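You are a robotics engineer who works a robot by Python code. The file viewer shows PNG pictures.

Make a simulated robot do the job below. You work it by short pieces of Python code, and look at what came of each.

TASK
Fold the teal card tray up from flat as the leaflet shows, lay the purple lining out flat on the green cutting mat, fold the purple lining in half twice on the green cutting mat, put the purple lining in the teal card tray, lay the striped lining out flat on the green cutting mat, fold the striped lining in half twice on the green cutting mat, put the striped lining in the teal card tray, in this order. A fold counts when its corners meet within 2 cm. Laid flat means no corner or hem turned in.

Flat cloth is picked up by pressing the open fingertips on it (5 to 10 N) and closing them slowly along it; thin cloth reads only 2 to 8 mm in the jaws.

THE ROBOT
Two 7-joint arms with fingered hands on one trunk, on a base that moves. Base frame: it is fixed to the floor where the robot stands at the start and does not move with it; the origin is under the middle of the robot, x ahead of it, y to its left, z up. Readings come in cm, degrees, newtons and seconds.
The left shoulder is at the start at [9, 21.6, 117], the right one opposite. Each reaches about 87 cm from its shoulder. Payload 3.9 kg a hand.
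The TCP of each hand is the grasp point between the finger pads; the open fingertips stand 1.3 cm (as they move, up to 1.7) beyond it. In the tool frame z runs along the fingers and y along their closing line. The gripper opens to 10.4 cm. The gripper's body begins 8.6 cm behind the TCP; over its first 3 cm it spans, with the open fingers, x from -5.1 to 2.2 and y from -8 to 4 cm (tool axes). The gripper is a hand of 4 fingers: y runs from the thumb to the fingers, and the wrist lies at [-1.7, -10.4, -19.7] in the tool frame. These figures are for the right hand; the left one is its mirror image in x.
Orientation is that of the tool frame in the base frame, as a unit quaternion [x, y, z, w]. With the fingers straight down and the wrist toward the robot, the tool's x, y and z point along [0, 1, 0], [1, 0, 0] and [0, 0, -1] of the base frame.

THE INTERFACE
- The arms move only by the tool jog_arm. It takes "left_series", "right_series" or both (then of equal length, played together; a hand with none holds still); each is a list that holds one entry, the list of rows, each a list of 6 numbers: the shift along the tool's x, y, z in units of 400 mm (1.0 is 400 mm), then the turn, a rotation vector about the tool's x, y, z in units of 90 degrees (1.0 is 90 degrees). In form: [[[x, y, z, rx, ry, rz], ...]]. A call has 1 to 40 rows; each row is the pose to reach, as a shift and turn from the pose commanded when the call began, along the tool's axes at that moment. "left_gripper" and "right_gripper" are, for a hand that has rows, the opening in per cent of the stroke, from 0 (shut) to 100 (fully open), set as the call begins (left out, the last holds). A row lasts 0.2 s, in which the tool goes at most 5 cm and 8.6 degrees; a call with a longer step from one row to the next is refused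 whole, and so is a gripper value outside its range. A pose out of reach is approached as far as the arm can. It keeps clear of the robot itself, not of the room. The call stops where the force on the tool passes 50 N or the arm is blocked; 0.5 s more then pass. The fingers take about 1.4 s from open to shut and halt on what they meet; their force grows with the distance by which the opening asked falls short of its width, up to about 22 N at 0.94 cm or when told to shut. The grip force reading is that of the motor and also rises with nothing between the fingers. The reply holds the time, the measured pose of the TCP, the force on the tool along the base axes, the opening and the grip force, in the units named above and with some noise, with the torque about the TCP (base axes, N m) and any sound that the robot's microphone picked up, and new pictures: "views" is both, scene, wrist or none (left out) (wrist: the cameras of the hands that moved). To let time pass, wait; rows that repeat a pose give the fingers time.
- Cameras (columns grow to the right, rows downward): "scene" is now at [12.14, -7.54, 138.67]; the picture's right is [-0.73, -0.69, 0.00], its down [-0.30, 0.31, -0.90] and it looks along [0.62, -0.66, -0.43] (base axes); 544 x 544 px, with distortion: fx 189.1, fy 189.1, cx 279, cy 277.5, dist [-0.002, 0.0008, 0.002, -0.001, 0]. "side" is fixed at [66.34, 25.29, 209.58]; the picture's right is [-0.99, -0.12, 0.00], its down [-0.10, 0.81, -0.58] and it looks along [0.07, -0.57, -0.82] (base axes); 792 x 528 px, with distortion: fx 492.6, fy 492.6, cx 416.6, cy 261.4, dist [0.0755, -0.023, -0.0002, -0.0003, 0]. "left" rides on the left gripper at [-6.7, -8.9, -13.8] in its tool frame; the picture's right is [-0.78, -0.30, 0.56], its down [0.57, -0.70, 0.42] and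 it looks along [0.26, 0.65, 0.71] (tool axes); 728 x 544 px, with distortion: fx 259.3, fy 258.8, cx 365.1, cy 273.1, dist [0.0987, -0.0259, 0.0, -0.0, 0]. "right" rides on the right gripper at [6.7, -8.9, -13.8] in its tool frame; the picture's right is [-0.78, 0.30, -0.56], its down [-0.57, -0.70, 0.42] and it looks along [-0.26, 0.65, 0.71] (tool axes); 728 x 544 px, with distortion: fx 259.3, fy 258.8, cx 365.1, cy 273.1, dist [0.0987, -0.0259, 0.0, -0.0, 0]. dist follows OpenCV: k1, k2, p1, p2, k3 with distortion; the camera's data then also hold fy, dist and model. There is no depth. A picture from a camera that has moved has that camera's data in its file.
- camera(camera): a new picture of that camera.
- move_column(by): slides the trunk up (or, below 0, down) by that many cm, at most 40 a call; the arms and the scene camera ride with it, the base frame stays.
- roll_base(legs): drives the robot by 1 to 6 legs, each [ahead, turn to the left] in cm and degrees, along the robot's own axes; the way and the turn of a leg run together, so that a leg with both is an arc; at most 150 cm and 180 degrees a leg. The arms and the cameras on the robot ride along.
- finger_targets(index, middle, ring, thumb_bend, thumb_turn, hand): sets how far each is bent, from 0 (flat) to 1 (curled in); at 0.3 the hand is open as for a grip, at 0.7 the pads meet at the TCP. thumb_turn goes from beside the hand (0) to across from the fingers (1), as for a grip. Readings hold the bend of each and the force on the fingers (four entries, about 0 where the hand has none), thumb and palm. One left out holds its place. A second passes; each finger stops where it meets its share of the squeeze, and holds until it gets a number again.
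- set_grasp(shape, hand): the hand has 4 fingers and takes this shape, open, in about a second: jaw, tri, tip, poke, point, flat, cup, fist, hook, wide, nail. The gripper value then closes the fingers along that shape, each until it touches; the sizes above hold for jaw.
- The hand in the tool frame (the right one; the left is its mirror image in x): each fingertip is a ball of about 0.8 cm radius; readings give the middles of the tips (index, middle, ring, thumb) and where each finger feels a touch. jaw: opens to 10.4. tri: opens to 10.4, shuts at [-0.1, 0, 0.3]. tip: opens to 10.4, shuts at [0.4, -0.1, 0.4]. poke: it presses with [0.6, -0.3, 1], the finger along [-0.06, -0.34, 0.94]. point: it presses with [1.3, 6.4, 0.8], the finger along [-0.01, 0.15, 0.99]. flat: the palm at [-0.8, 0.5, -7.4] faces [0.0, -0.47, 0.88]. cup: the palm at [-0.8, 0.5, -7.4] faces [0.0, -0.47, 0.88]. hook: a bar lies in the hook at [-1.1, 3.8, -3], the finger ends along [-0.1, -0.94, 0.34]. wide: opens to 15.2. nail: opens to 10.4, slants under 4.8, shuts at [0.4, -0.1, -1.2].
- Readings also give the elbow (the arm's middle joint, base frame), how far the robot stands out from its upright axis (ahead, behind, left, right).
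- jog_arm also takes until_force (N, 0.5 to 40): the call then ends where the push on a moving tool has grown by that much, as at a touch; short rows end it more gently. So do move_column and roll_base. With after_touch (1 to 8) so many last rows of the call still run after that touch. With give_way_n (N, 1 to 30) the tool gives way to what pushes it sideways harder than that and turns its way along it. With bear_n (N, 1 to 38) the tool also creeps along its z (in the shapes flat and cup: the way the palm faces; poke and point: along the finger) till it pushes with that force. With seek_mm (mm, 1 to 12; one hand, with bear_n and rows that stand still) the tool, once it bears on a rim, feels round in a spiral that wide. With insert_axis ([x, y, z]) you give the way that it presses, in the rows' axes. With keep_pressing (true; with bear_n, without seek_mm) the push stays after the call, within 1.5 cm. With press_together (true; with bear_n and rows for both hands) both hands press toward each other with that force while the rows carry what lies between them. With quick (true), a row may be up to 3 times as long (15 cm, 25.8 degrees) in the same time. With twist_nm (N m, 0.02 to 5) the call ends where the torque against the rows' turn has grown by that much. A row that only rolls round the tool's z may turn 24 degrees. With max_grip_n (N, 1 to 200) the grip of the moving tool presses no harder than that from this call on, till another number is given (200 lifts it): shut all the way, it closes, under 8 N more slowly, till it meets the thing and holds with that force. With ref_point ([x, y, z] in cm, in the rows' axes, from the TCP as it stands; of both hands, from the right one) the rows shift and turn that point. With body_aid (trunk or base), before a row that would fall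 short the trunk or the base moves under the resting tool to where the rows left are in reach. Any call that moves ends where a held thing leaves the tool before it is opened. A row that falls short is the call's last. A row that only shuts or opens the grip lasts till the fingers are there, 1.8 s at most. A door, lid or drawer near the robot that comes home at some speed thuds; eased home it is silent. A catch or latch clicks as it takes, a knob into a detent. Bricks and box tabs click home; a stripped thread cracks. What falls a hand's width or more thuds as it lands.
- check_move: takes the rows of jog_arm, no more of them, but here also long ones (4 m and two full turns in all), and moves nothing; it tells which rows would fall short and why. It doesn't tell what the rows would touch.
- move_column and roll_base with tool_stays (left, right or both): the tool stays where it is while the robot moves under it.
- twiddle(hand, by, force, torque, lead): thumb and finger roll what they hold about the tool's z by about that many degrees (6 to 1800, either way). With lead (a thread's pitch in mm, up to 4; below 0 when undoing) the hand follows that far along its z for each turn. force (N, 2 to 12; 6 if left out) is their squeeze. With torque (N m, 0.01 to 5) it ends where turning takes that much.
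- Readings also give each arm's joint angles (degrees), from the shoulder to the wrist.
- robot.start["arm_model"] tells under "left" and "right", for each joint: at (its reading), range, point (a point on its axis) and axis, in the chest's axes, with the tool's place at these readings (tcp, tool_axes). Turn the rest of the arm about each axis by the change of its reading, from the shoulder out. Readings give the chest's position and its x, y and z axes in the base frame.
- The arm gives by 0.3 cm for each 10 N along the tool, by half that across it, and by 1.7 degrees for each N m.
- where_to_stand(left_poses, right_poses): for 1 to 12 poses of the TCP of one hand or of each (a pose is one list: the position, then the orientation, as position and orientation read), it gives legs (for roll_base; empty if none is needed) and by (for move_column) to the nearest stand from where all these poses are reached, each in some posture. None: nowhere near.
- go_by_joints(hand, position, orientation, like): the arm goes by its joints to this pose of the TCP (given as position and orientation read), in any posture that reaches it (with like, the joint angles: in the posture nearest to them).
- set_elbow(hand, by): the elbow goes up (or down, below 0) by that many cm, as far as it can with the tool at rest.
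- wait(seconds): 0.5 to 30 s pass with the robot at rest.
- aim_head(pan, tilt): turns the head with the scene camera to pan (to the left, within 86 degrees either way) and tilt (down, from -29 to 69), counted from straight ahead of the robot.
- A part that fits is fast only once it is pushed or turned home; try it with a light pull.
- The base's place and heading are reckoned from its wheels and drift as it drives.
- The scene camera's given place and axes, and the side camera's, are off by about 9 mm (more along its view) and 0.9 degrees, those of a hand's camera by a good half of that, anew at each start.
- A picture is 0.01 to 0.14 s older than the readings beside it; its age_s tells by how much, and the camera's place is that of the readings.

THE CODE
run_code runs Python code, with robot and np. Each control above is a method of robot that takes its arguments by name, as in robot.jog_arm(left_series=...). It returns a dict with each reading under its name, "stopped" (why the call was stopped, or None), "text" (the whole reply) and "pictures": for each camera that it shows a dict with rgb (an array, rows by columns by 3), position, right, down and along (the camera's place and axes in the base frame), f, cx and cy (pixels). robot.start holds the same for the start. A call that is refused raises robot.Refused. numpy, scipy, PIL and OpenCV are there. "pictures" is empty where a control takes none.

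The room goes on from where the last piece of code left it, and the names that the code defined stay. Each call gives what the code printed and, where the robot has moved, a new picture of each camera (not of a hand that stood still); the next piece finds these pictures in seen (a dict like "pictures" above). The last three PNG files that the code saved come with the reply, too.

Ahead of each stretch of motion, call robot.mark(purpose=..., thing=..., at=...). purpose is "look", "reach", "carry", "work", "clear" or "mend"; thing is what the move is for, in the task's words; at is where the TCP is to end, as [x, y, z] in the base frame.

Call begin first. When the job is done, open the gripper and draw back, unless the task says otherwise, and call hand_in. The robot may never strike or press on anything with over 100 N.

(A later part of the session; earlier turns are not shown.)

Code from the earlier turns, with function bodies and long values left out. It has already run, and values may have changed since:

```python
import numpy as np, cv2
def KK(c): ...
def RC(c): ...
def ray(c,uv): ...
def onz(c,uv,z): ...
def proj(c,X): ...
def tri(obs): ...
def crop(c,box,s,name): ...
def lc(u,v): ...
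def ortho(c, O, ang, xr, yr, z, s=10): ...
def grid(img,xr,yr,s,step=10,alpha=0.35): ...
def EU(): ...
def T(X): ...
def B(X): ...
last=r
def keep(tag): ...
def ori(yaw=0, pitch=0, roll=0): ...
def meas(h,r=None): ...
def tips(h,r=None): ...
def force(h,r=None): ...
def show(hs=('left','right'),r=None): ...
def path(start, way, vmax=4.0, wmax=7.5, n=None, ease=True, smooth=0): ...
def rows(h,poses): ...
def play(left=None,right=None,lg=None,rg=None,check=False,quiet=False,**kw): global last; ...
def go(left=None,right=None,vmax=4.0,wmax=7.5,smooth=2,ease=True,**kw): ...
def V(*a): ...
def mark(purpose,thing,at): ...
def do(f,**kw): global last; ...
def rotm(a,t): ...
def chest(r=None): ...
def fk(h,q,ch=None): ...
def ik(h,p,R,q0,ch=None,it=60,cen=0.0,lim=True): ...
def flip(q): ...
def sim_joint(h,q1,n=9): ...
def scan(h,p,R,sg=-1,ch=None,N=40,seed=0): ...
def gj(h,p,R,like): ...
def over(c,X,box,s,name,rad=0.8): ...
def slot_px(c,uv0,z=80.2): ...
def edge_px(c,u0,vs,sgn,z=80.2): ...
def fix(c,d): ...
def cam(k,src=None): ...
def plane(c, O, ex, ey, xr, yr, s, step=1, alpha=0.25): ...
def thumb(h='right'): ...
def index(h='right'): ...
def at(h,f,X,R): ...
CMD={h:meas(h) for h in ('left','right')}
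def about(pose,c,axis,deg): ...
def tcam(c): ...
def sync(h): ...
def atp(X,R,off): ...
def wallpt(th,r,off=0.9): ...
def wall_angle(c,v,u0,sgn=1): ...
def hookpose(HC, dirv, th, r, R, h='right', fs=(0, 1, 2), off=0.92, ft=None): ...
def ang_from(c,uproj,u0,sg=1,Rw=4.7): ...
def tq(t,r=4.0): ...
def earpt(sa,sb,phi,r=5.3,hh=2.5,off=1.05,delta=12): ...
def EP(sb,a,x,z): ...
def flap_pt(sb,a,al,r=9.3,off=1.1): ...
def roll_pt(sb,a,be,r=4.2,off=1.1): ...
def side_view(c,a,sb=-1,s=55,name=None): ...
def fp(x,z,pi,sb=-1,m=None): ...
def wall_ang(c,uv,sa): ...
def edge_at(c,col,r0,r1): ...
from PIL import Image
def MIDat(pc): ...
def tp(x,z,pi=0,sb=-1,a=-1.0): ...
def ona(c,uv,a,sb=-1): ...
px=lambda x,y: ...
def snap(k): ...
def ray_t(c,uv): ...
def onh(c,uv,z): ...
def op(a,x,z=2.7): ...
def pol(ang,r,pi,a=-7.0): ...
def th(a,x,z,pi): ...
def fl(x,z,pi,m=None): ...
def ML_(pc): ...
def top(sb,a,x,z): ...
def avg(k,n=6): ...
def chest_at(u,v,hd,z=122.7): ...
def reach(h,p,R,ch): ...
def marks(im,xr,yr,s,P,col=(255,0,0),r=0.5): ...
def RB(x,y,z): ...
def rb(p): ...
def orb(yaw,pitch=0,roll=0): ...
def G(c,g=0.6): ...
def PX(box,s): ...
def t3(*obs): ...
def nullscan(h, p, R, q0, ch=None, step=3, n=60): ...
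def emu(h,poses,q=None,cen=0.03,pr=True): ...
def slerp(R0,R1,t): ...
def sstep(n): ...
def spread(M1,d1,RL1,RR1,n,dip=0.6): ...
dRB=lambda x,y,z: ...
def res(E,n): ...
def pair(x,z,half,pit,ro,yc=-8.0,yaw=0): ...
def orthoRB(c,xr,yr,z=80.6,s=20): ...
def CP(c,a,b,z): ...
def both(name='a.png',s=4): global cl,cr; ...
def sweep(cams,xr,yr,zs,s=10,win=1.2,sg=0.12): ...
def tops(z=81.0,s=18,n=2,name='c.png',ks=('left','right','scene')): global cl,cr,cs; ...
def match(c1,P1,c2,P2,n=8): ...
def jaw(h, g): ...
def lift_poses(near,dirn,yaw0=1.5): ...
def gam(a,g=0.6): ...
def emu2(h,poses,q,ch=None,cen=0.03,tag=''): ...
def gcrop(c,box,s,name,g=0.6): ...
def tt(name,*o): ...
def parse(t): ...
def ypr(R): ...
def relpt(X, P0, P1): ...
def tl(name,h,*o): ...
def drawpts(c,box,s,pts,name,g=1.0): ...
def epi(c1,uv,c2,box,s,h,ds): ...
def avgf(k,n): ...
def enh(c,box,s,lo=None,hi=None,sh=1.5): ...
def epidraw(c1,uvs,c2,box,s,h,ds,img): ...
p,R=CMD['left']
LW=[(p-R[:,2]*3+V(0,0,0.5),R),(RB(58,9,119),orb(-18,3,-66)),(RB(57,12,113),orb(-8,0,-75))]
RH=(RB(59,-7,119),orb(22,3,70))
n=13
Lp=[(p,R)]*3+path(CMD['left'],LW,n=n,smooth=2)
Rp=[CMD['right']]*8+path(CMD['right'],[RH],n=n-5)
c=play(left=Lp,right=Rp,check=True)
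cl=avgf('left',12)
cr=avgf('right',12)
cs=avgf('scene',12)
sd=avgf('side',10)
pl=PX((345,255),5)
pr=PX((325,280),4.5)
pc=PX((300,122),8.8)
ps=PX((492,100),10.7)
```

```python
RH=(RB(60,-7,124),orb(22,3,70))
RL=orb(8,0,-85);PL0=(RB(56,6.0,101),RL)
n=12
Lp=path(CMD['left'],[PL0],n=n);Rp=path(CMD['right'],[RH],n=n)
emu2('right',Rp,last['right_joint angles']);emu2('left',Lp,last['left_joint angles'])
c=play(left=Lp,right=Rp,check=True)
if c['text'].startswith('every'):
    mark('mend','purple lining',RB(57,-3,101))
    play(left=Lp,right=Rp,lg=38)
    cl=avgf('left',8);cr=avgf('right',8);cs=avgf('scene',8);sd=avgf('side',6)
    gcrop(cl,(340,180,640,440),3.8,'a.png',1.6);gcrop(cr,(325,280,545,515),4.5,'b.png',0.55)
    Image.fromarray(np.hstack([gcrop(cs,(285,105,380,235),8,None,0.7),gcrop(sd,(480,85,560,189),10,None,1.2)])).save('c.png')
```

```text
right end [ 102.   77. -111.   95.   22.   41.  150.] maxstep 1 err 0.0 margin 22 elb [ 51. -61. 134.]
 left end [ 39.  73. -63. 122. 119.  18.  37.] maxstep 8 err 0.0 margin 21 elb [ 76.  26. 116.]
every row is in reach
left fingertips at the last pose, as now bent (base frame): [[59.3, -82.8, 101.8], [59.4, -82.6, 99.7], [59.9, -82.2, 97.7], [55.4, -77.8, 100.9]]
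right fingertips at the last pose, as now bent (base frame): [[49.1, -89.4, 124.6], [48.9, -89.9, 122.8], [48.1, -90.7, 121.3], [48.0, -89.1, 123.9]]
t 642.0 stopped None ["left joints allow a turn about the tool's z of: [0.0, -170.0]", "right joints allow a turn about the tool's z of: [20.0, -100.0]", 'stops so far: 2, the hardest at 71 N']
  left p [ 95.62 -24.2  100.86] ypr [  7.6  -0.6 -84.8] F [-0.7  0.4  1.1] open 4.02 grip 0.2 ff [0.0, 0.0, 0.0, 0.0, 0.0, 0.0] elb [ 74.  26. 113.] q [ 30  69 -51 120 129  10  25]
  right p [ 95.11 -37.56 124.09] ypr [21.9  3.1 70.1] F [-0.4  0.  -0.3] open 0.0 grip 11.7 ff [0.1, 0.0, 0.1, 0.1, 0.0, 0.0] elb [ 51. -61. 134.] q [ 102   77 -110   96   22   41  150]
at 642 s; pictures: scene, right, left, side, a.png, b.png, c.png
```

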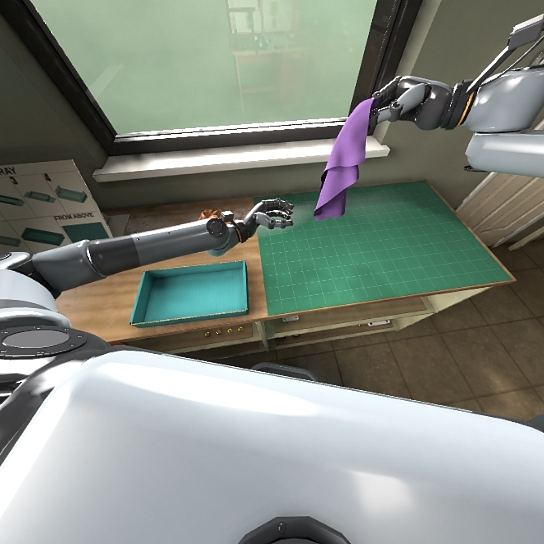

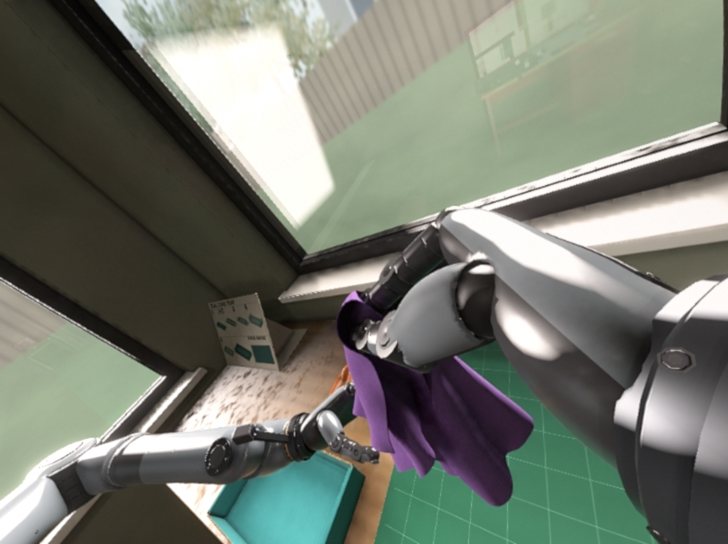

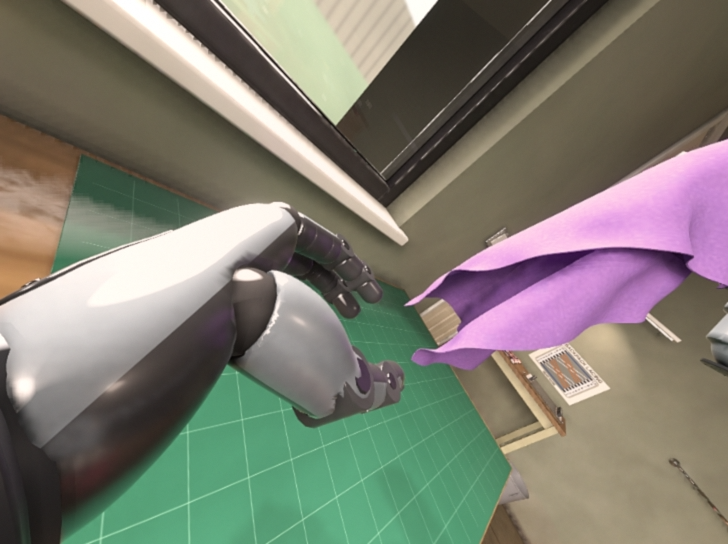

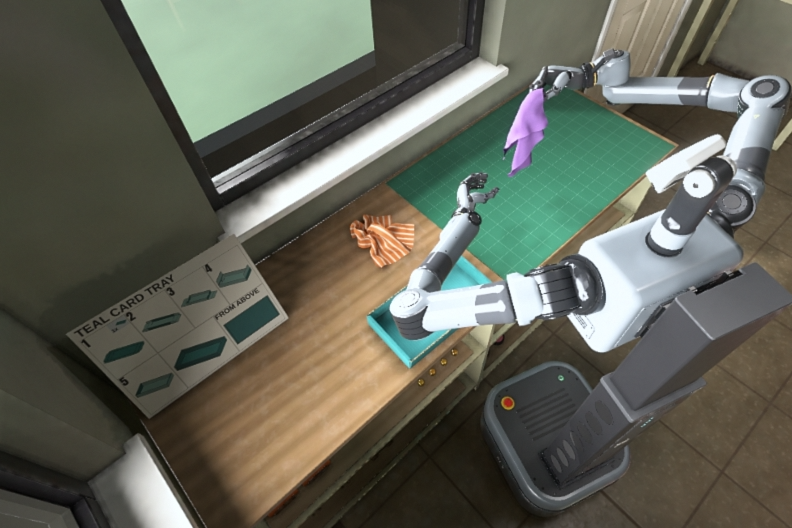

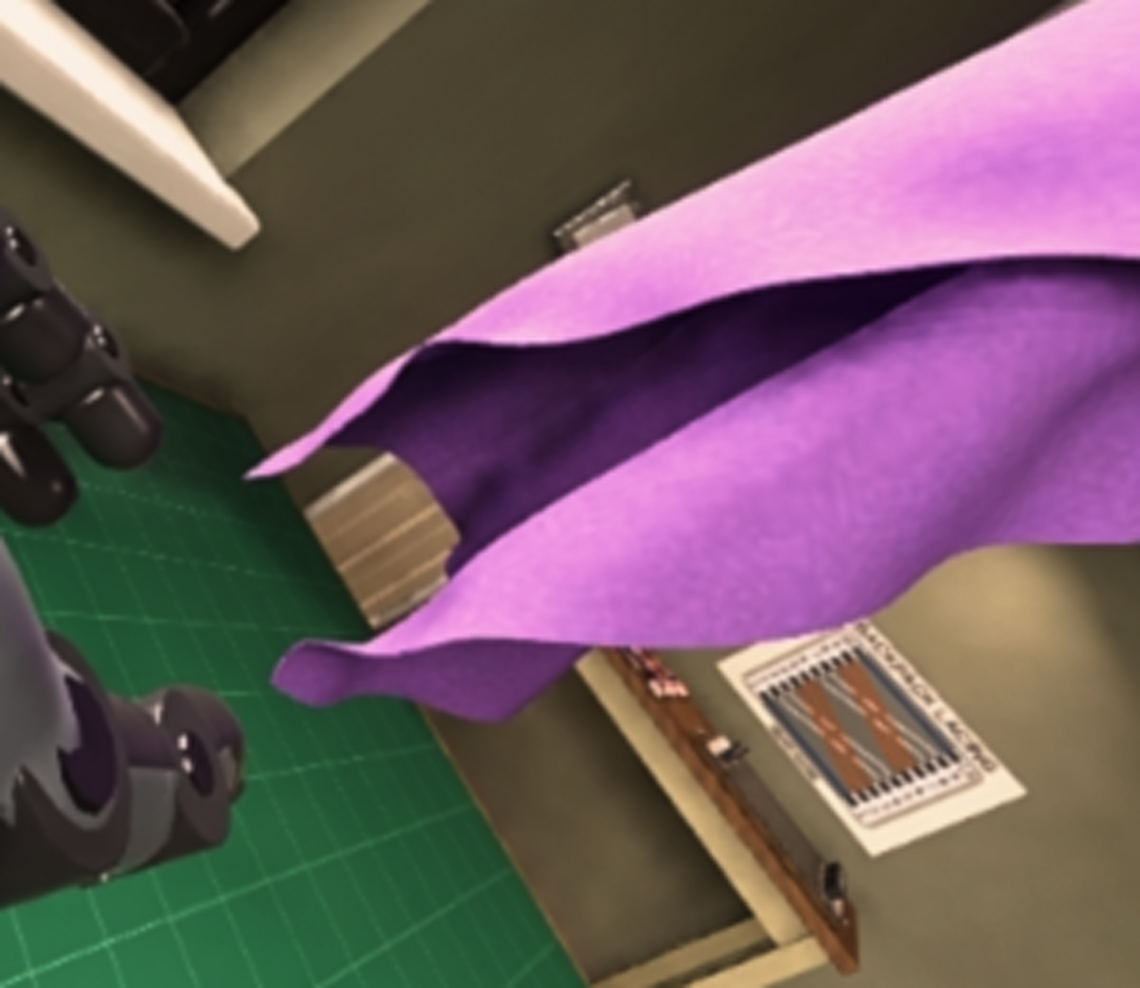

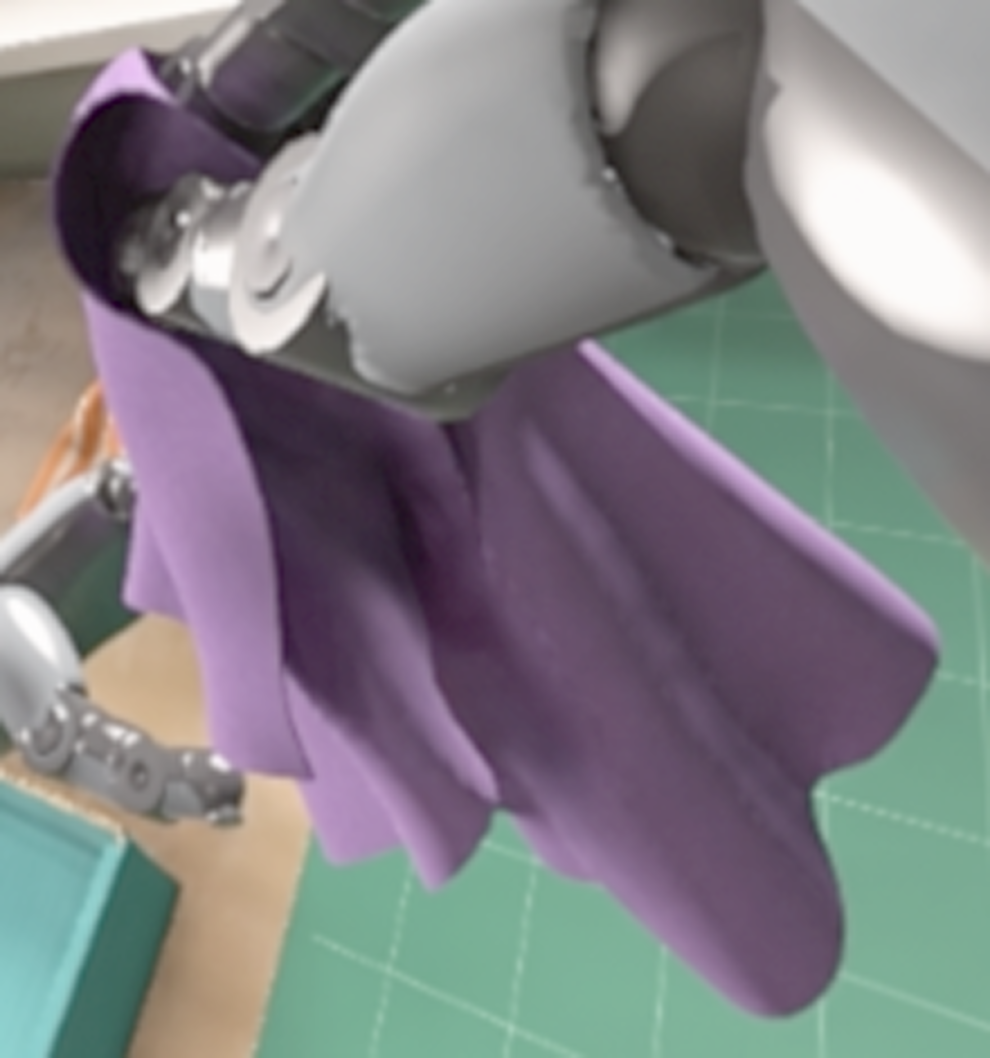

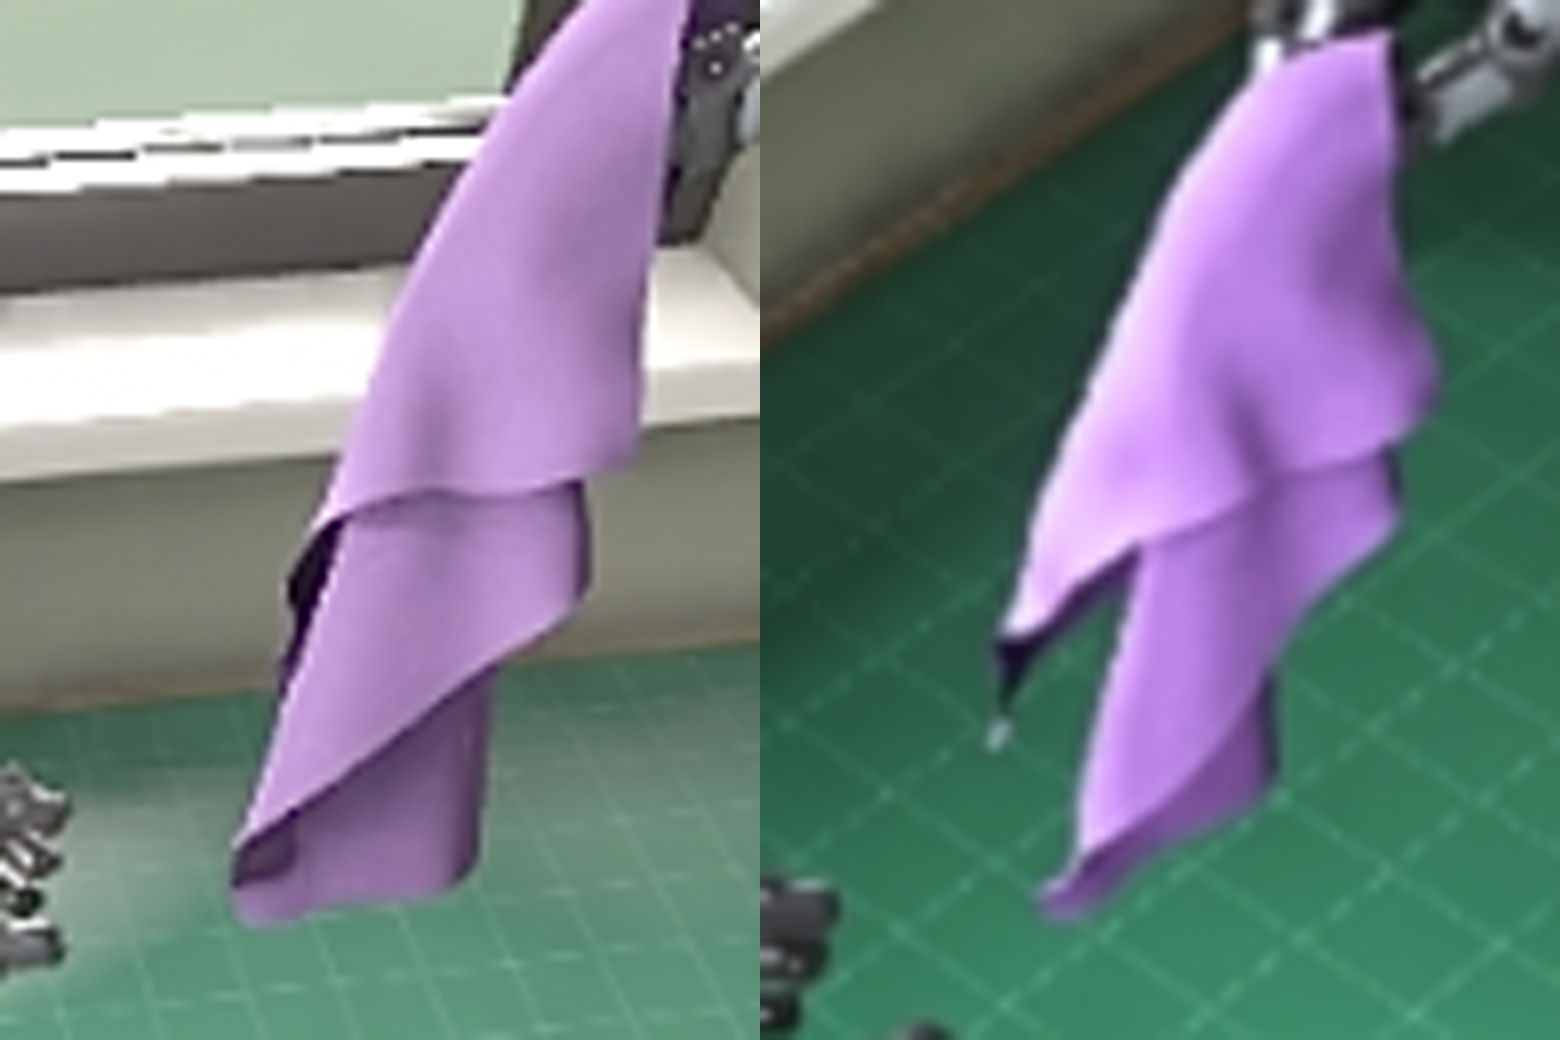

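```python
pl=PX((340,180),3.8);pr=PX((325,280),4.5);pc=PX((285,105),8);ps=PX((480,85),10)
N=tl('near ls','left',(cl,pl(275,690)),(cs,pc(255,922)))
tl('near l-side','left',(cl,pl(275,690)),(sd,ps(285,912)))
N2=tl('near loop','left',(cl,pl(300,643)),(cs,pc(232,880)))
tl('flute','left',(cl,pl(495,722)),(cs,pc(465,885)))
tl('flute r','left',(cl,pl(495,722)),(cr,pr(785,1015)))
u=np.ravel(proj(sd,B(N)));off=np.array(ps(285,912))-u;print('side off',off)
Fc=tl('far','left',(cl,pl(245,478)),(sd,tuple(np.array(ps(233,750))-off)))
tl('far hem','left',(cl,pl(425,345)),(sd,tuple(np.array(ps(238,645))-off)))
tl('far hem s','left',(cl,pl(425,345)),(cs,pc(288,590)))
epi(cl,pl(245,478),cs,(285,105),8,'left',(24,26,28,30))
epi(cl,pl(245,478),cr,(325,280),4.5,'left',(24,26,28,30))
epi(cl,pl(400,455),cr,(325,280),4.5,'left',(24,26,28,30,32,34))
```

```text
near ls RB [58.04 -2.88 98.69] tool [1.35 0.74 9.04] [0. 0.]
near l-side RB [59.36 -4.07 98.41] tool [ 1.48  1.9  10.41] [0.7 0.7]
near loop RB [ 58.11  -1.72 100.31] tool [-0.17  0.95  7.76] [0.15 0.15]
flute RB [ 58.29 -10.16 101.08] tool [-1.69 -0.   16.04] [0.2 0.2]
flute r RB [ 57.81  -9.17 101.2 ] tool [-1.71 -0.34 15.  ] [0.06 0.06]
side off [-0.2  -5.23]
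far RB [64.59 -4.48 99.38] tool [ 0.37  7.02 11.42] [0.29 0.29]
far hem RB [ 62.97  -2.52 105.87] tool [-5.88  5.6   8.68] [0.36 0.36]
far hem s RB [ 64.35  -2.5  106.82] tool [-6.86  6.96  8.75] [1.18 1.18]
24 [-0.9  4.6  6.9] [208. 804.]
26 [-0.4  5.6  8.6] [246. 800.]
28 [ 0.   6.6 10.2] [282. 796.]
30 [ 0.4  7.6 11.9] [317. 792.]
24 [-0.9  4.6  6.9] [513. 621.]
26 [-0.4  5.6  8.6] [588. 619.]
28 [ 0.   6.6 10.2] [665. 616.]
30 [ 0.4  7.6 11.9] [745. 615.]
24 [-4.1  3.5  8. ] [500. 620.]
26 [-3.9  4.5  9.8] [581. 617.]
28 [-3.7  5.4 11.6] [667. 615.]
30 [-3.6  6.4 13.3] [757. 612.]
32 [-3.4  7.3 15.1] [852. 610.]
34 [-3.2  8.2 16.8] [953. 608.]
at 642 s; pictures: none, as the robot has not moved
```

```python
cl0=cl;uv0=pl(245,478)
RL=orb(8,0,-98);p,R=meas('left');Xp=p+R@V(-1.7,6.7,12.0)
W=(Xp-RL[:,2]*7.0,RL);print(rb(W[0]))
Lp=path(CMD['left'],[W],n=9)
emu2('left',Lp+path(W,[(Xp,RL)]),last['left_joint angles'])
c=play(left=Lp,check=True)
if c['text'].startswith('every'):
    mark('mend','purple lining',Xp)
    play(left=Lp,lg=28)
    cl=avgf('left',8);cs=avgf('scene',6);sd=avgf('side',6)
    gcrop(cl,(340,200,640,460),3.8,'a.png',1.6)
    Image.fromarray(np.hstack([gcrop(cs,(275,135,370,235),8,None,0.7),gcrop(sd,(470,115,550,195),10,None,1.2)])).save('c.png')
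```

```text
[ 63.44   1.58 100.41]
 left end [ 22.  22. -33.  96.  77.  -6.  49.] maxstep 19 err 0.0 margin 24 elb [70. 10. 98.]
every row is in reach
left fingertips at the last pose, as now bent (base frame): [[59.3, -91.0, 101.2], [59.2, -91.2, 99.2], [59.2, -91.1, 97.0], [55.8, -86.7, 100.3]]
t 644.3 stopped None ["left joints allow a turn about the tool's z of: [80.0, -150.0]", 'stops so far: 2, the hardest at 71 N']
  left p [101.31 -30.86 100.25] ypr [  7.7  -0.5 -97.7] F [-0.1  0.2  0.3] open 2.88 grip 0.0 ff [0.0, 0.0, 0.0, 0.0, 0.0, 0.0] elb [70. 15. 99.] q [ 18  31 -26  98 111 -12  21]
at 644 s; pictures: scene, left, side, a.png, c.png
```

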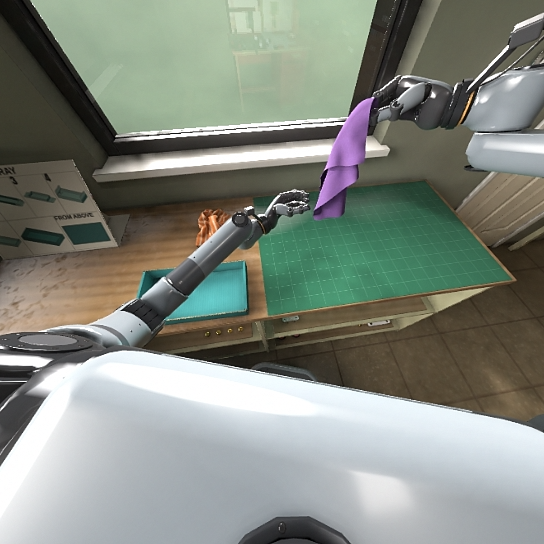

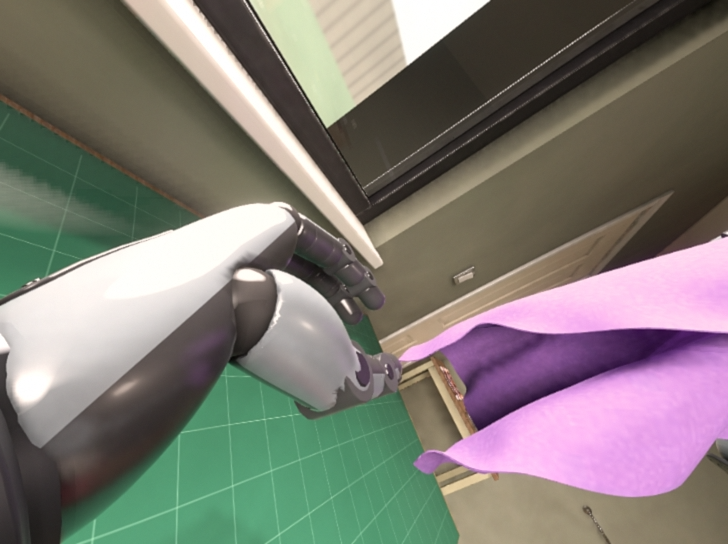

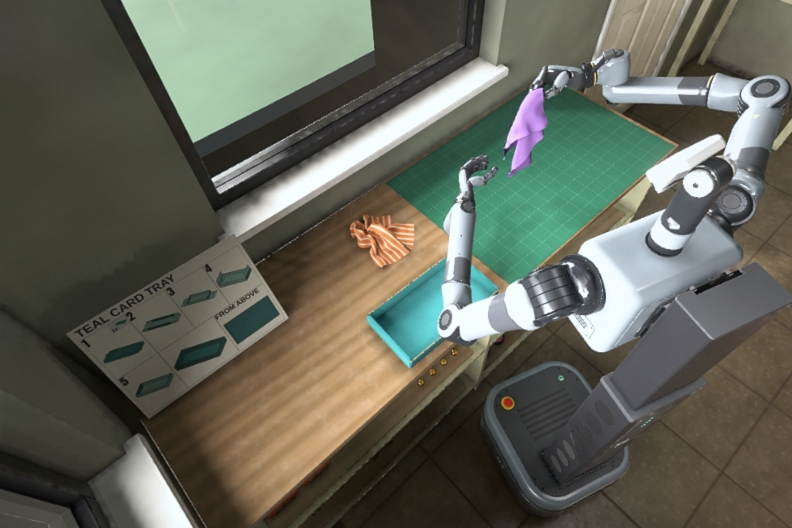

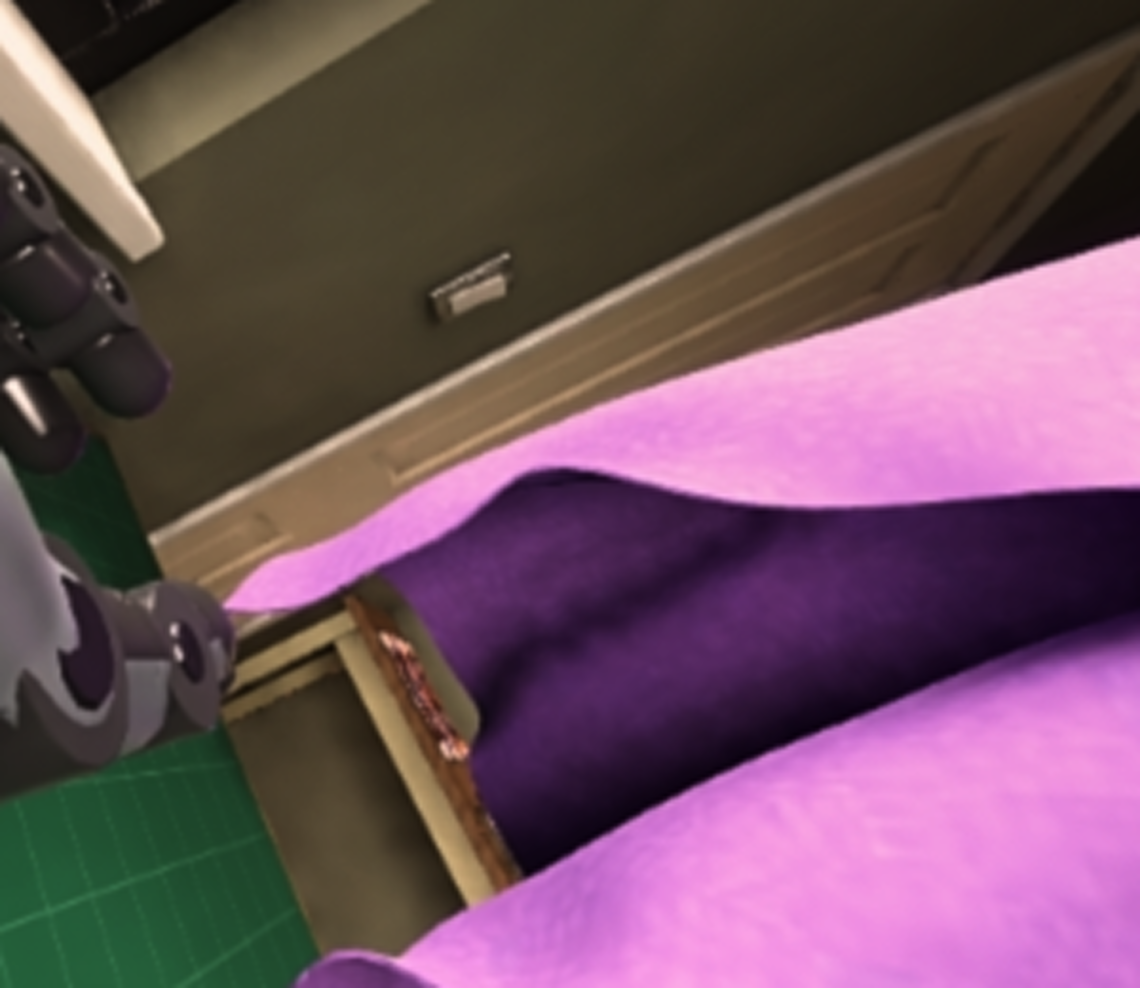

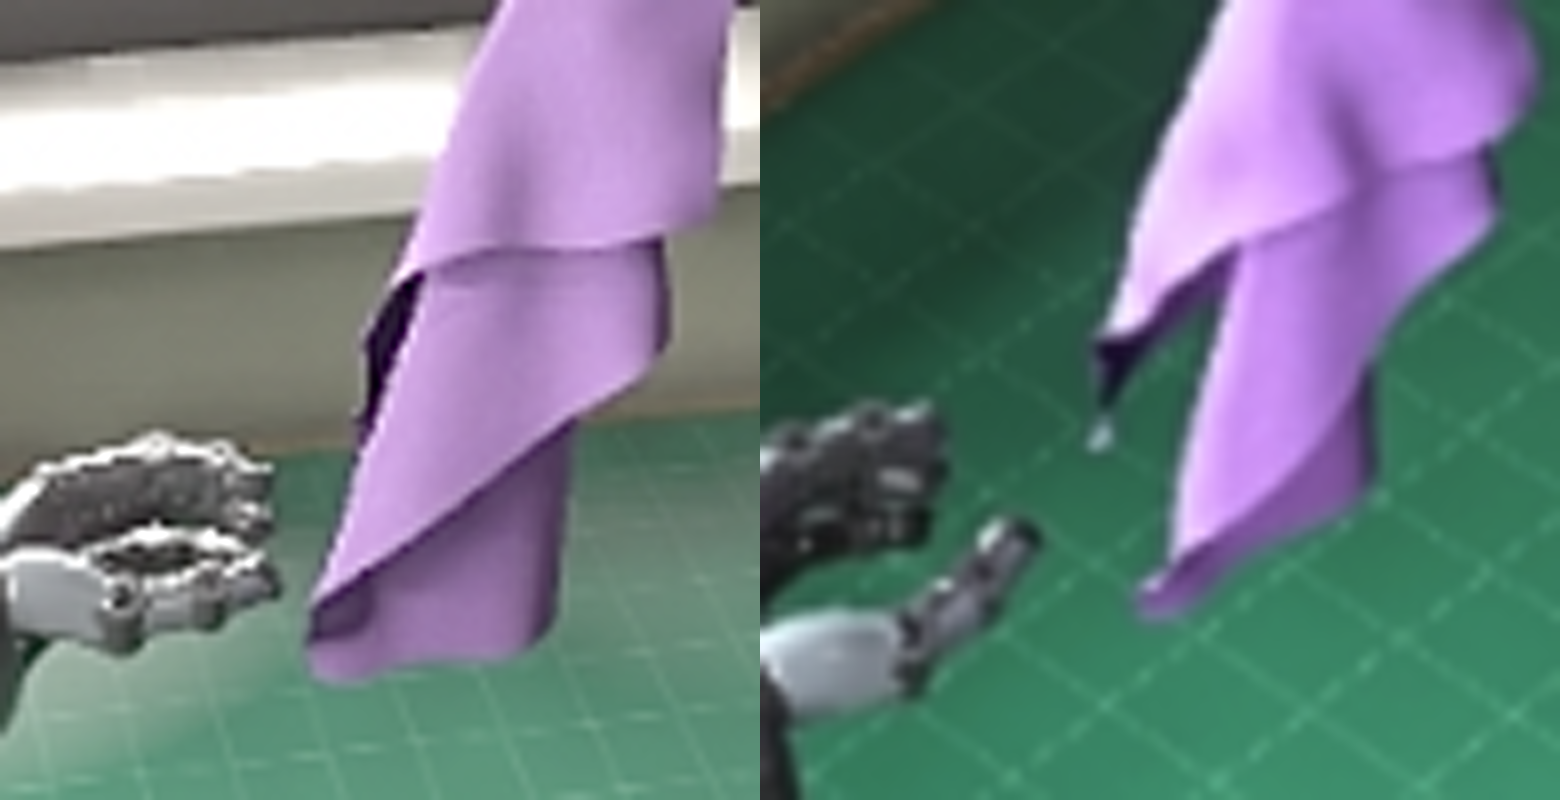

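```python
pl0=PX((340,180),3.8);pl=PX((340,200),3.8)
tl('tip','left',(cl0,pl0(245,478)),(cl,pl(217,612)))
tl('hem bend','left',(cl0,pl0(425,345)),(cl,pl(545,468)))
tl('hem mid','left',(cl0,pl0(300,468)),(cl,pl(300,608)))
tl('back','left',(cl0,pl0(280,455)),(cl,pl(265,565)))
tl('long edge','left',(cl0,pl0(460,540)),(cl,pl(480,715)))
tl('near','left',(cl0,pl0(272,685)),(cl,(414.5,465)))
for uv in (pl(217,612),pl(265,565),pl(330,545),pl(345,597),pl(378,575)):
    o,d=ray(cl,uv);d=d/np.linalg.norm(d);p,R=meas('left')
    print([list((R.T@(T(o+d*t)-p)).round(1)) for t in (20,22,24)])
```

```text
tip RB [63.58 -2.88 99.99] tool [ 0.82 -0.62  4.05] [0.07 0.07]
hem bend RB [ 62.23  -1.08 106.1 ] tool [-5.49 -1.78  2.93] [0.01 0.01]
hem mid RB [ 63.17  -3.36 101.37] tool [-0.49 -1.1   4.65] [0.06 0.06]
back RB [ 64.69  -4.2  100.82] tool [0.18 0.3  5.6 ] [0.05 0.05]
long edge RB [ 62.26  -8.82 102.93] tool [-1.31 -2.74 10.1 ] [0. 0.]
near RB [57.55 -1.75 99.24] tool [ 1.36 -6.43  2.03] [0.04 0.04]
[[np.float64(0.9), np.float64(-0.6), np.float64(4.1)], [np.float64(1.6), np.float64(0.1), np.float64(5.9)], [np.float64(2.3), np.float64(0.8), np.float64(7.6)]]
[[np.float64(-0.3), np.float64(-0.2), np.float64(4.4)], [np.float64(0.3), np.float64(0.6), np.float64(6.2)], [np.float64(0.9), np.float64(1.3), np.float64(7.9)]]
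[[np.float64(-1.5), np.float64(-0.3), np.float64(4.8)], [np.float64(-1.0), np.float64(0.4), np.float64(6.6)], [np.float64(-0.6), np.float64(1.2), np.float64(8.4)]]
[[np.float64(-1.2), np.float64(-1.2), np.float64(5.1)], [np.float64(-0.7), np.float64(-0.5), np.float64(6.9)], [np.float64(-0.2), np.float64(0.1), np.float64(8.7)]]
[[np.float64(-1.9), np.float64(-1.1), np.float64(5.2)], [np.float64(-1.5), np.float64(-0.4), np.float64(7.0)], [np.float64(-1.1), np.float64(0.2), np.float64(8.9)]]
at 644 s; pictures: none, as the robot has not moved
```

```python
p,R=meas('left');W=(p+R@V(-1.0,-0.15,6.2),R)
mark('mend','purple lining',W[0])
go(left=[W],vmax=1.6,lg=35)
cl=avgf('left',4)
p,R=meas('left');pts=[p+R@V(0,0,0.35)]+list(tips('left'))
a=drawpts(cl,(310,260,490,410),5,pts,None,1.3)
Image.fromarray(a).save('a.png')
```

```text
t 646.1 stopped None ["left joints allow a turn about the tool's z of: [0.0, -150.0]", 'stops so far: 2, the hardest at 71 N']
  left p [100.28 -36.88 101.81] ypr [  7.5  -1.  -97.3] F [-0.9  0.5 -0.3] open 3.48 grip 0.1 ff [0.0, 0.0, 0.0, 0.0, 0.0, 0.1] elb [ 76.  14. 103.] q [ 33  37 -45  97 114   4  30]
at 646 s; pictures: scene, left, side, a.png
```

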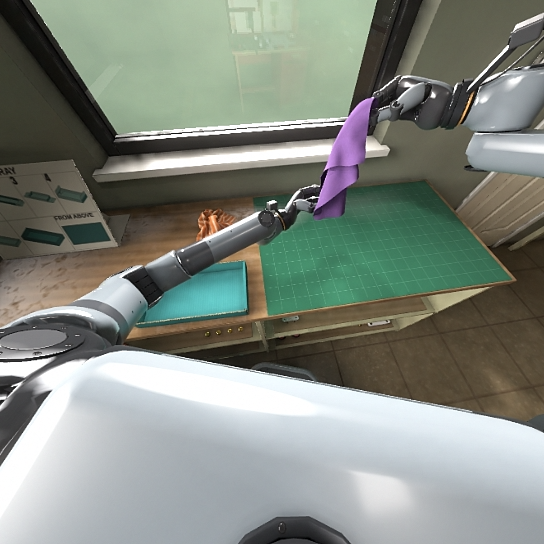

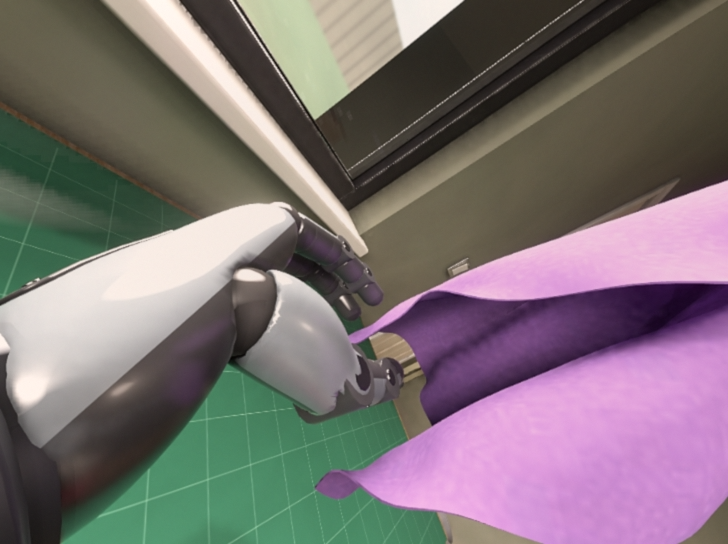

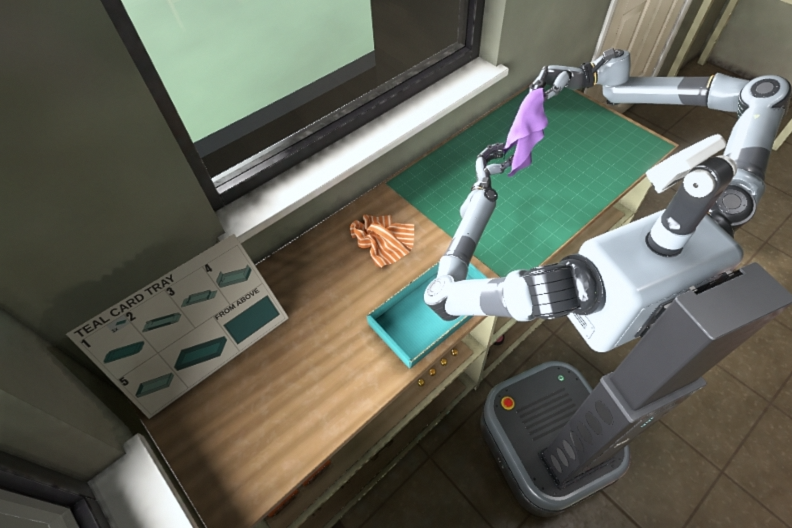

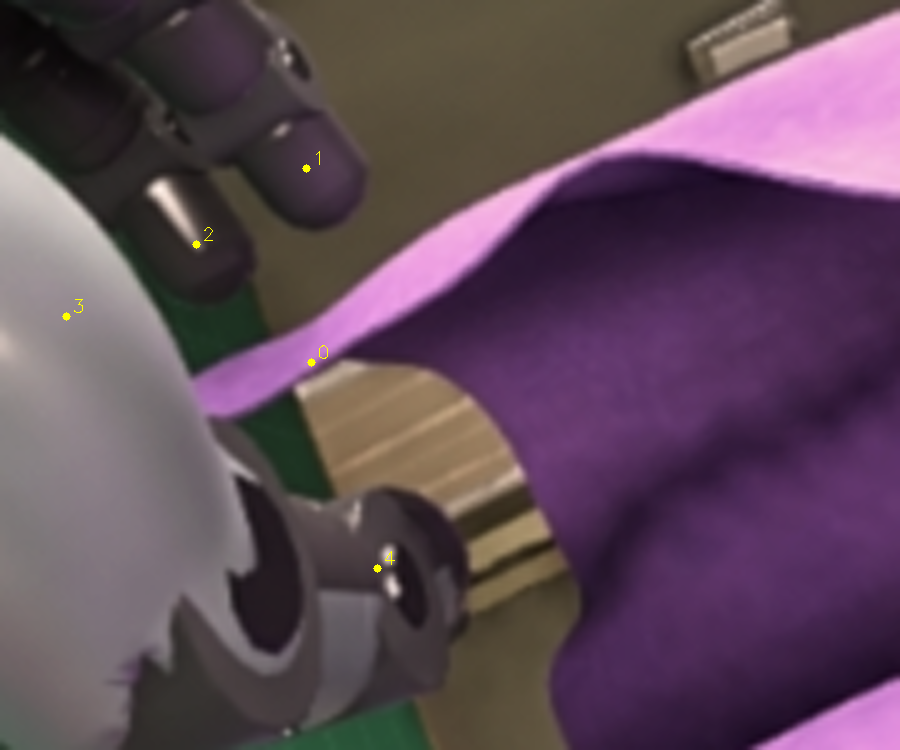

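```python
p,R=CMD['left'];W=(p+R@V(-0.6,0,-0.1),R)
play(left=[W]*10,lg=0,max_grip_n=7.5)
print(last['left_fingertips'])
cl=avgf('left',4);sd=avgf('side',4)
p,R=meas('left');pts=[p+R@V(0,0,0.35)]+list(tips('left'))
drawpts(cl,(310,260,490,410),5,pts,'a.png',1.0)
```

```text
t 648.3 stopped None ["left joints allow a turn about the tool's z of: [0.0, -150.0]", 'stops so far: 2, the hardest at 71 N']
  left p [100.26 -36.74 102.42] ypr [  7.4  -1.  -97.3] F [ 0.5 -0.6 -0.3] open 0.0 grip 7.6 ff [0.1, 0.0, 0.1, 0.0, 0.0, 0.0] elb [ 76.  14. 104.] q [ 35  38 -46  97 116   6  30]
[[-0.7, 0.19, 0.38], [1.07, 0.23, 0.43], [2.89, 0.1, -0.07], [0.17, -0.94, 0.36]]
at 652 s; pictures: scene, left, side, a.png
```

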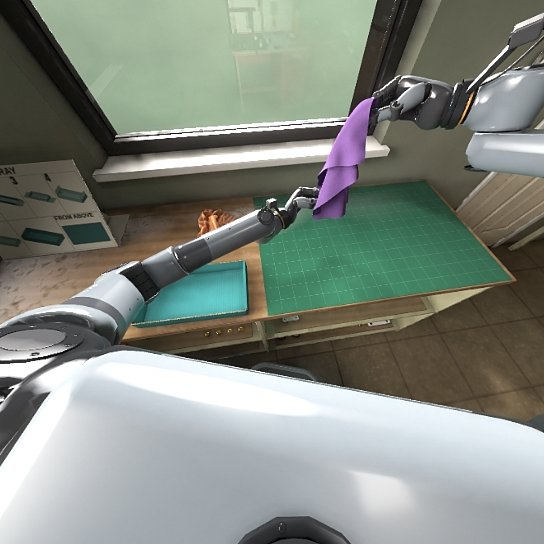

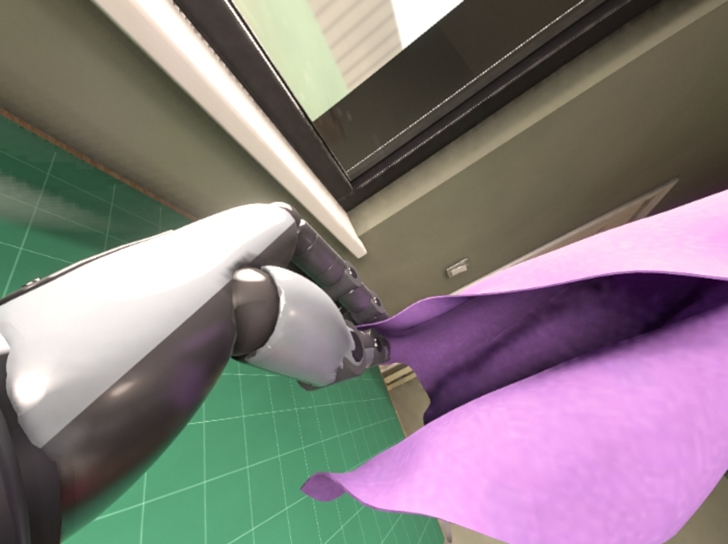

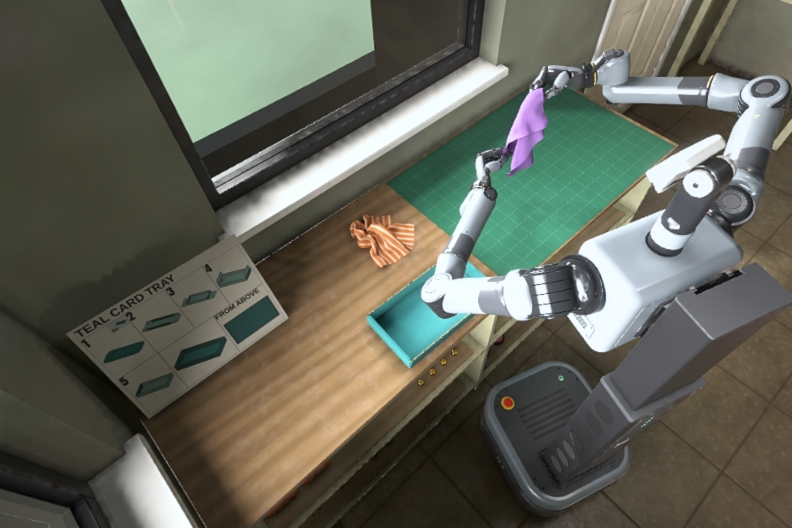

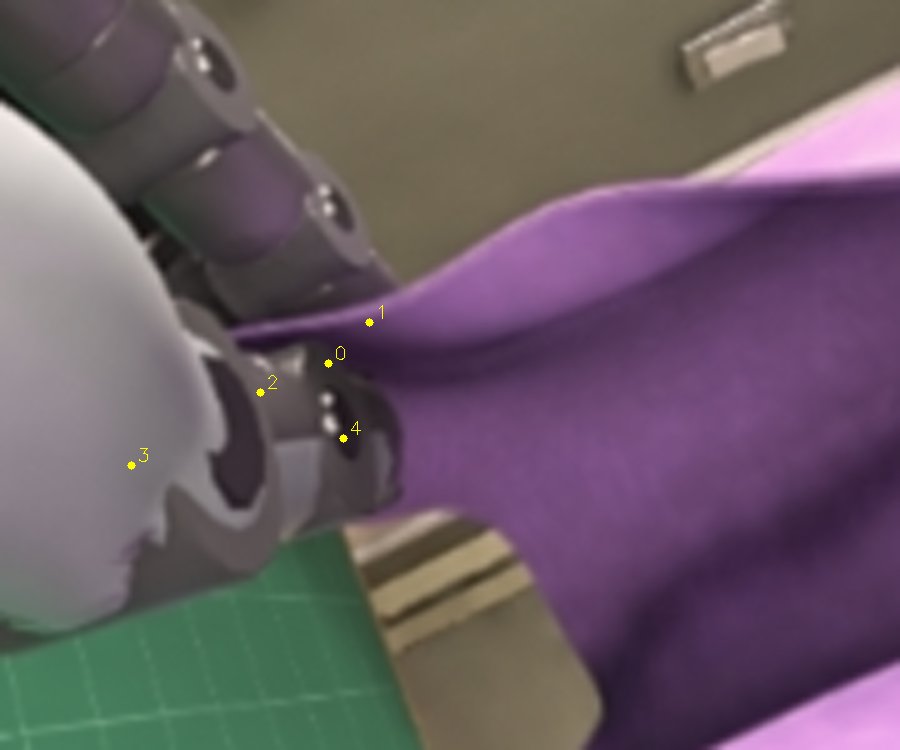

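```python
LH=(RB(61,2,121),orb(3,5,-62))
R1=(RB(59,-14,113),orb(20,3,74));R2=(RB(57,-20,104),orb(12,2,88))
n=14
Lp=[CMD['left']]*2+path(CMD['left'],[LH],n=n);Rp=[CMD['right']]*2+path(CMD['right'],[R1],n=n)
print(max(np.linalg.norm(a[0]-b[0]) for a,b in zip(Lp,Rp)))
emu2('right',Rp,last['right_joint angles']);emu2('left',Lp,last['left_joint angles'])
c=play(left=Lp,right=Rp,check=True)
if c['text'].startswith('every'):
    mark('mend','purple lining',LH[0])
    play(left=Lp,right=Rp,lg=0,max_grip_n=11)
    cl=avgf('left',2);cs=avgf('scene',3)
    gcrop(cs,(260,90,420,270),5,'c.png',0.6)
```

```text
21.912470438088867
 right end [  82.   80. -105.   95.   26.   46.  135.] maxstep 2 err 0.0 margin 22 elb [ 49. -64. 128.]
 left end [ 138.   68. -132.  118.  152.   10.   44.] maxstep 9 err 0.0 margin 7 elb [ 75.  16. 145.]
every row is in reach
left fingertips at the last pose, as now bent (base frame): [[56.5, -87.2, 121.3], [57.3, -86.8, 119.7], [58.2, -86.0, 118.3], [56.2, -85.9, 120.4]]
right fingertips at the last pose, as now bent (base frame): [[42.6, -92.3, 113.6], [42.4, -92.7, 111.8], [41.8, -93.4, 110.2], [41.6, -91.9, 112.9]]
t 660.0 stopped None ["left joints allow a turn about the tool's z of: [20.0, -150.0]", "right joints allow a turn about the tool's z of: [30.0, -90.0]", 'stops so far: 2, the hardest at 71 N']
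  left p [ 99.24 -29.61 120.73] ypr [  2.9   4.4 -61.7] F [-1.  -0.2 -0.7] open 0.0 grip 10.8 ff [0.0, 0.0, 0.0, 0.0, 0.0, 0.0] elb [ 75.  16. 144.] q [ 134   68 -127  115  165    6   30]
  right p [ 91.85 -43.88 113.1 ] ypr [20.   3.3 73.7] F [0.2 0.2 0.2] open 0.0 grip 10.9 ff [0.0, 0.0, 0.0, 0.0, 0.0, 0.0] elb [ 49. -63. 129.] q [  85   80 -109   96   28   46  134]
at 662 s; pictures: scene, right, left, side, c.png
```

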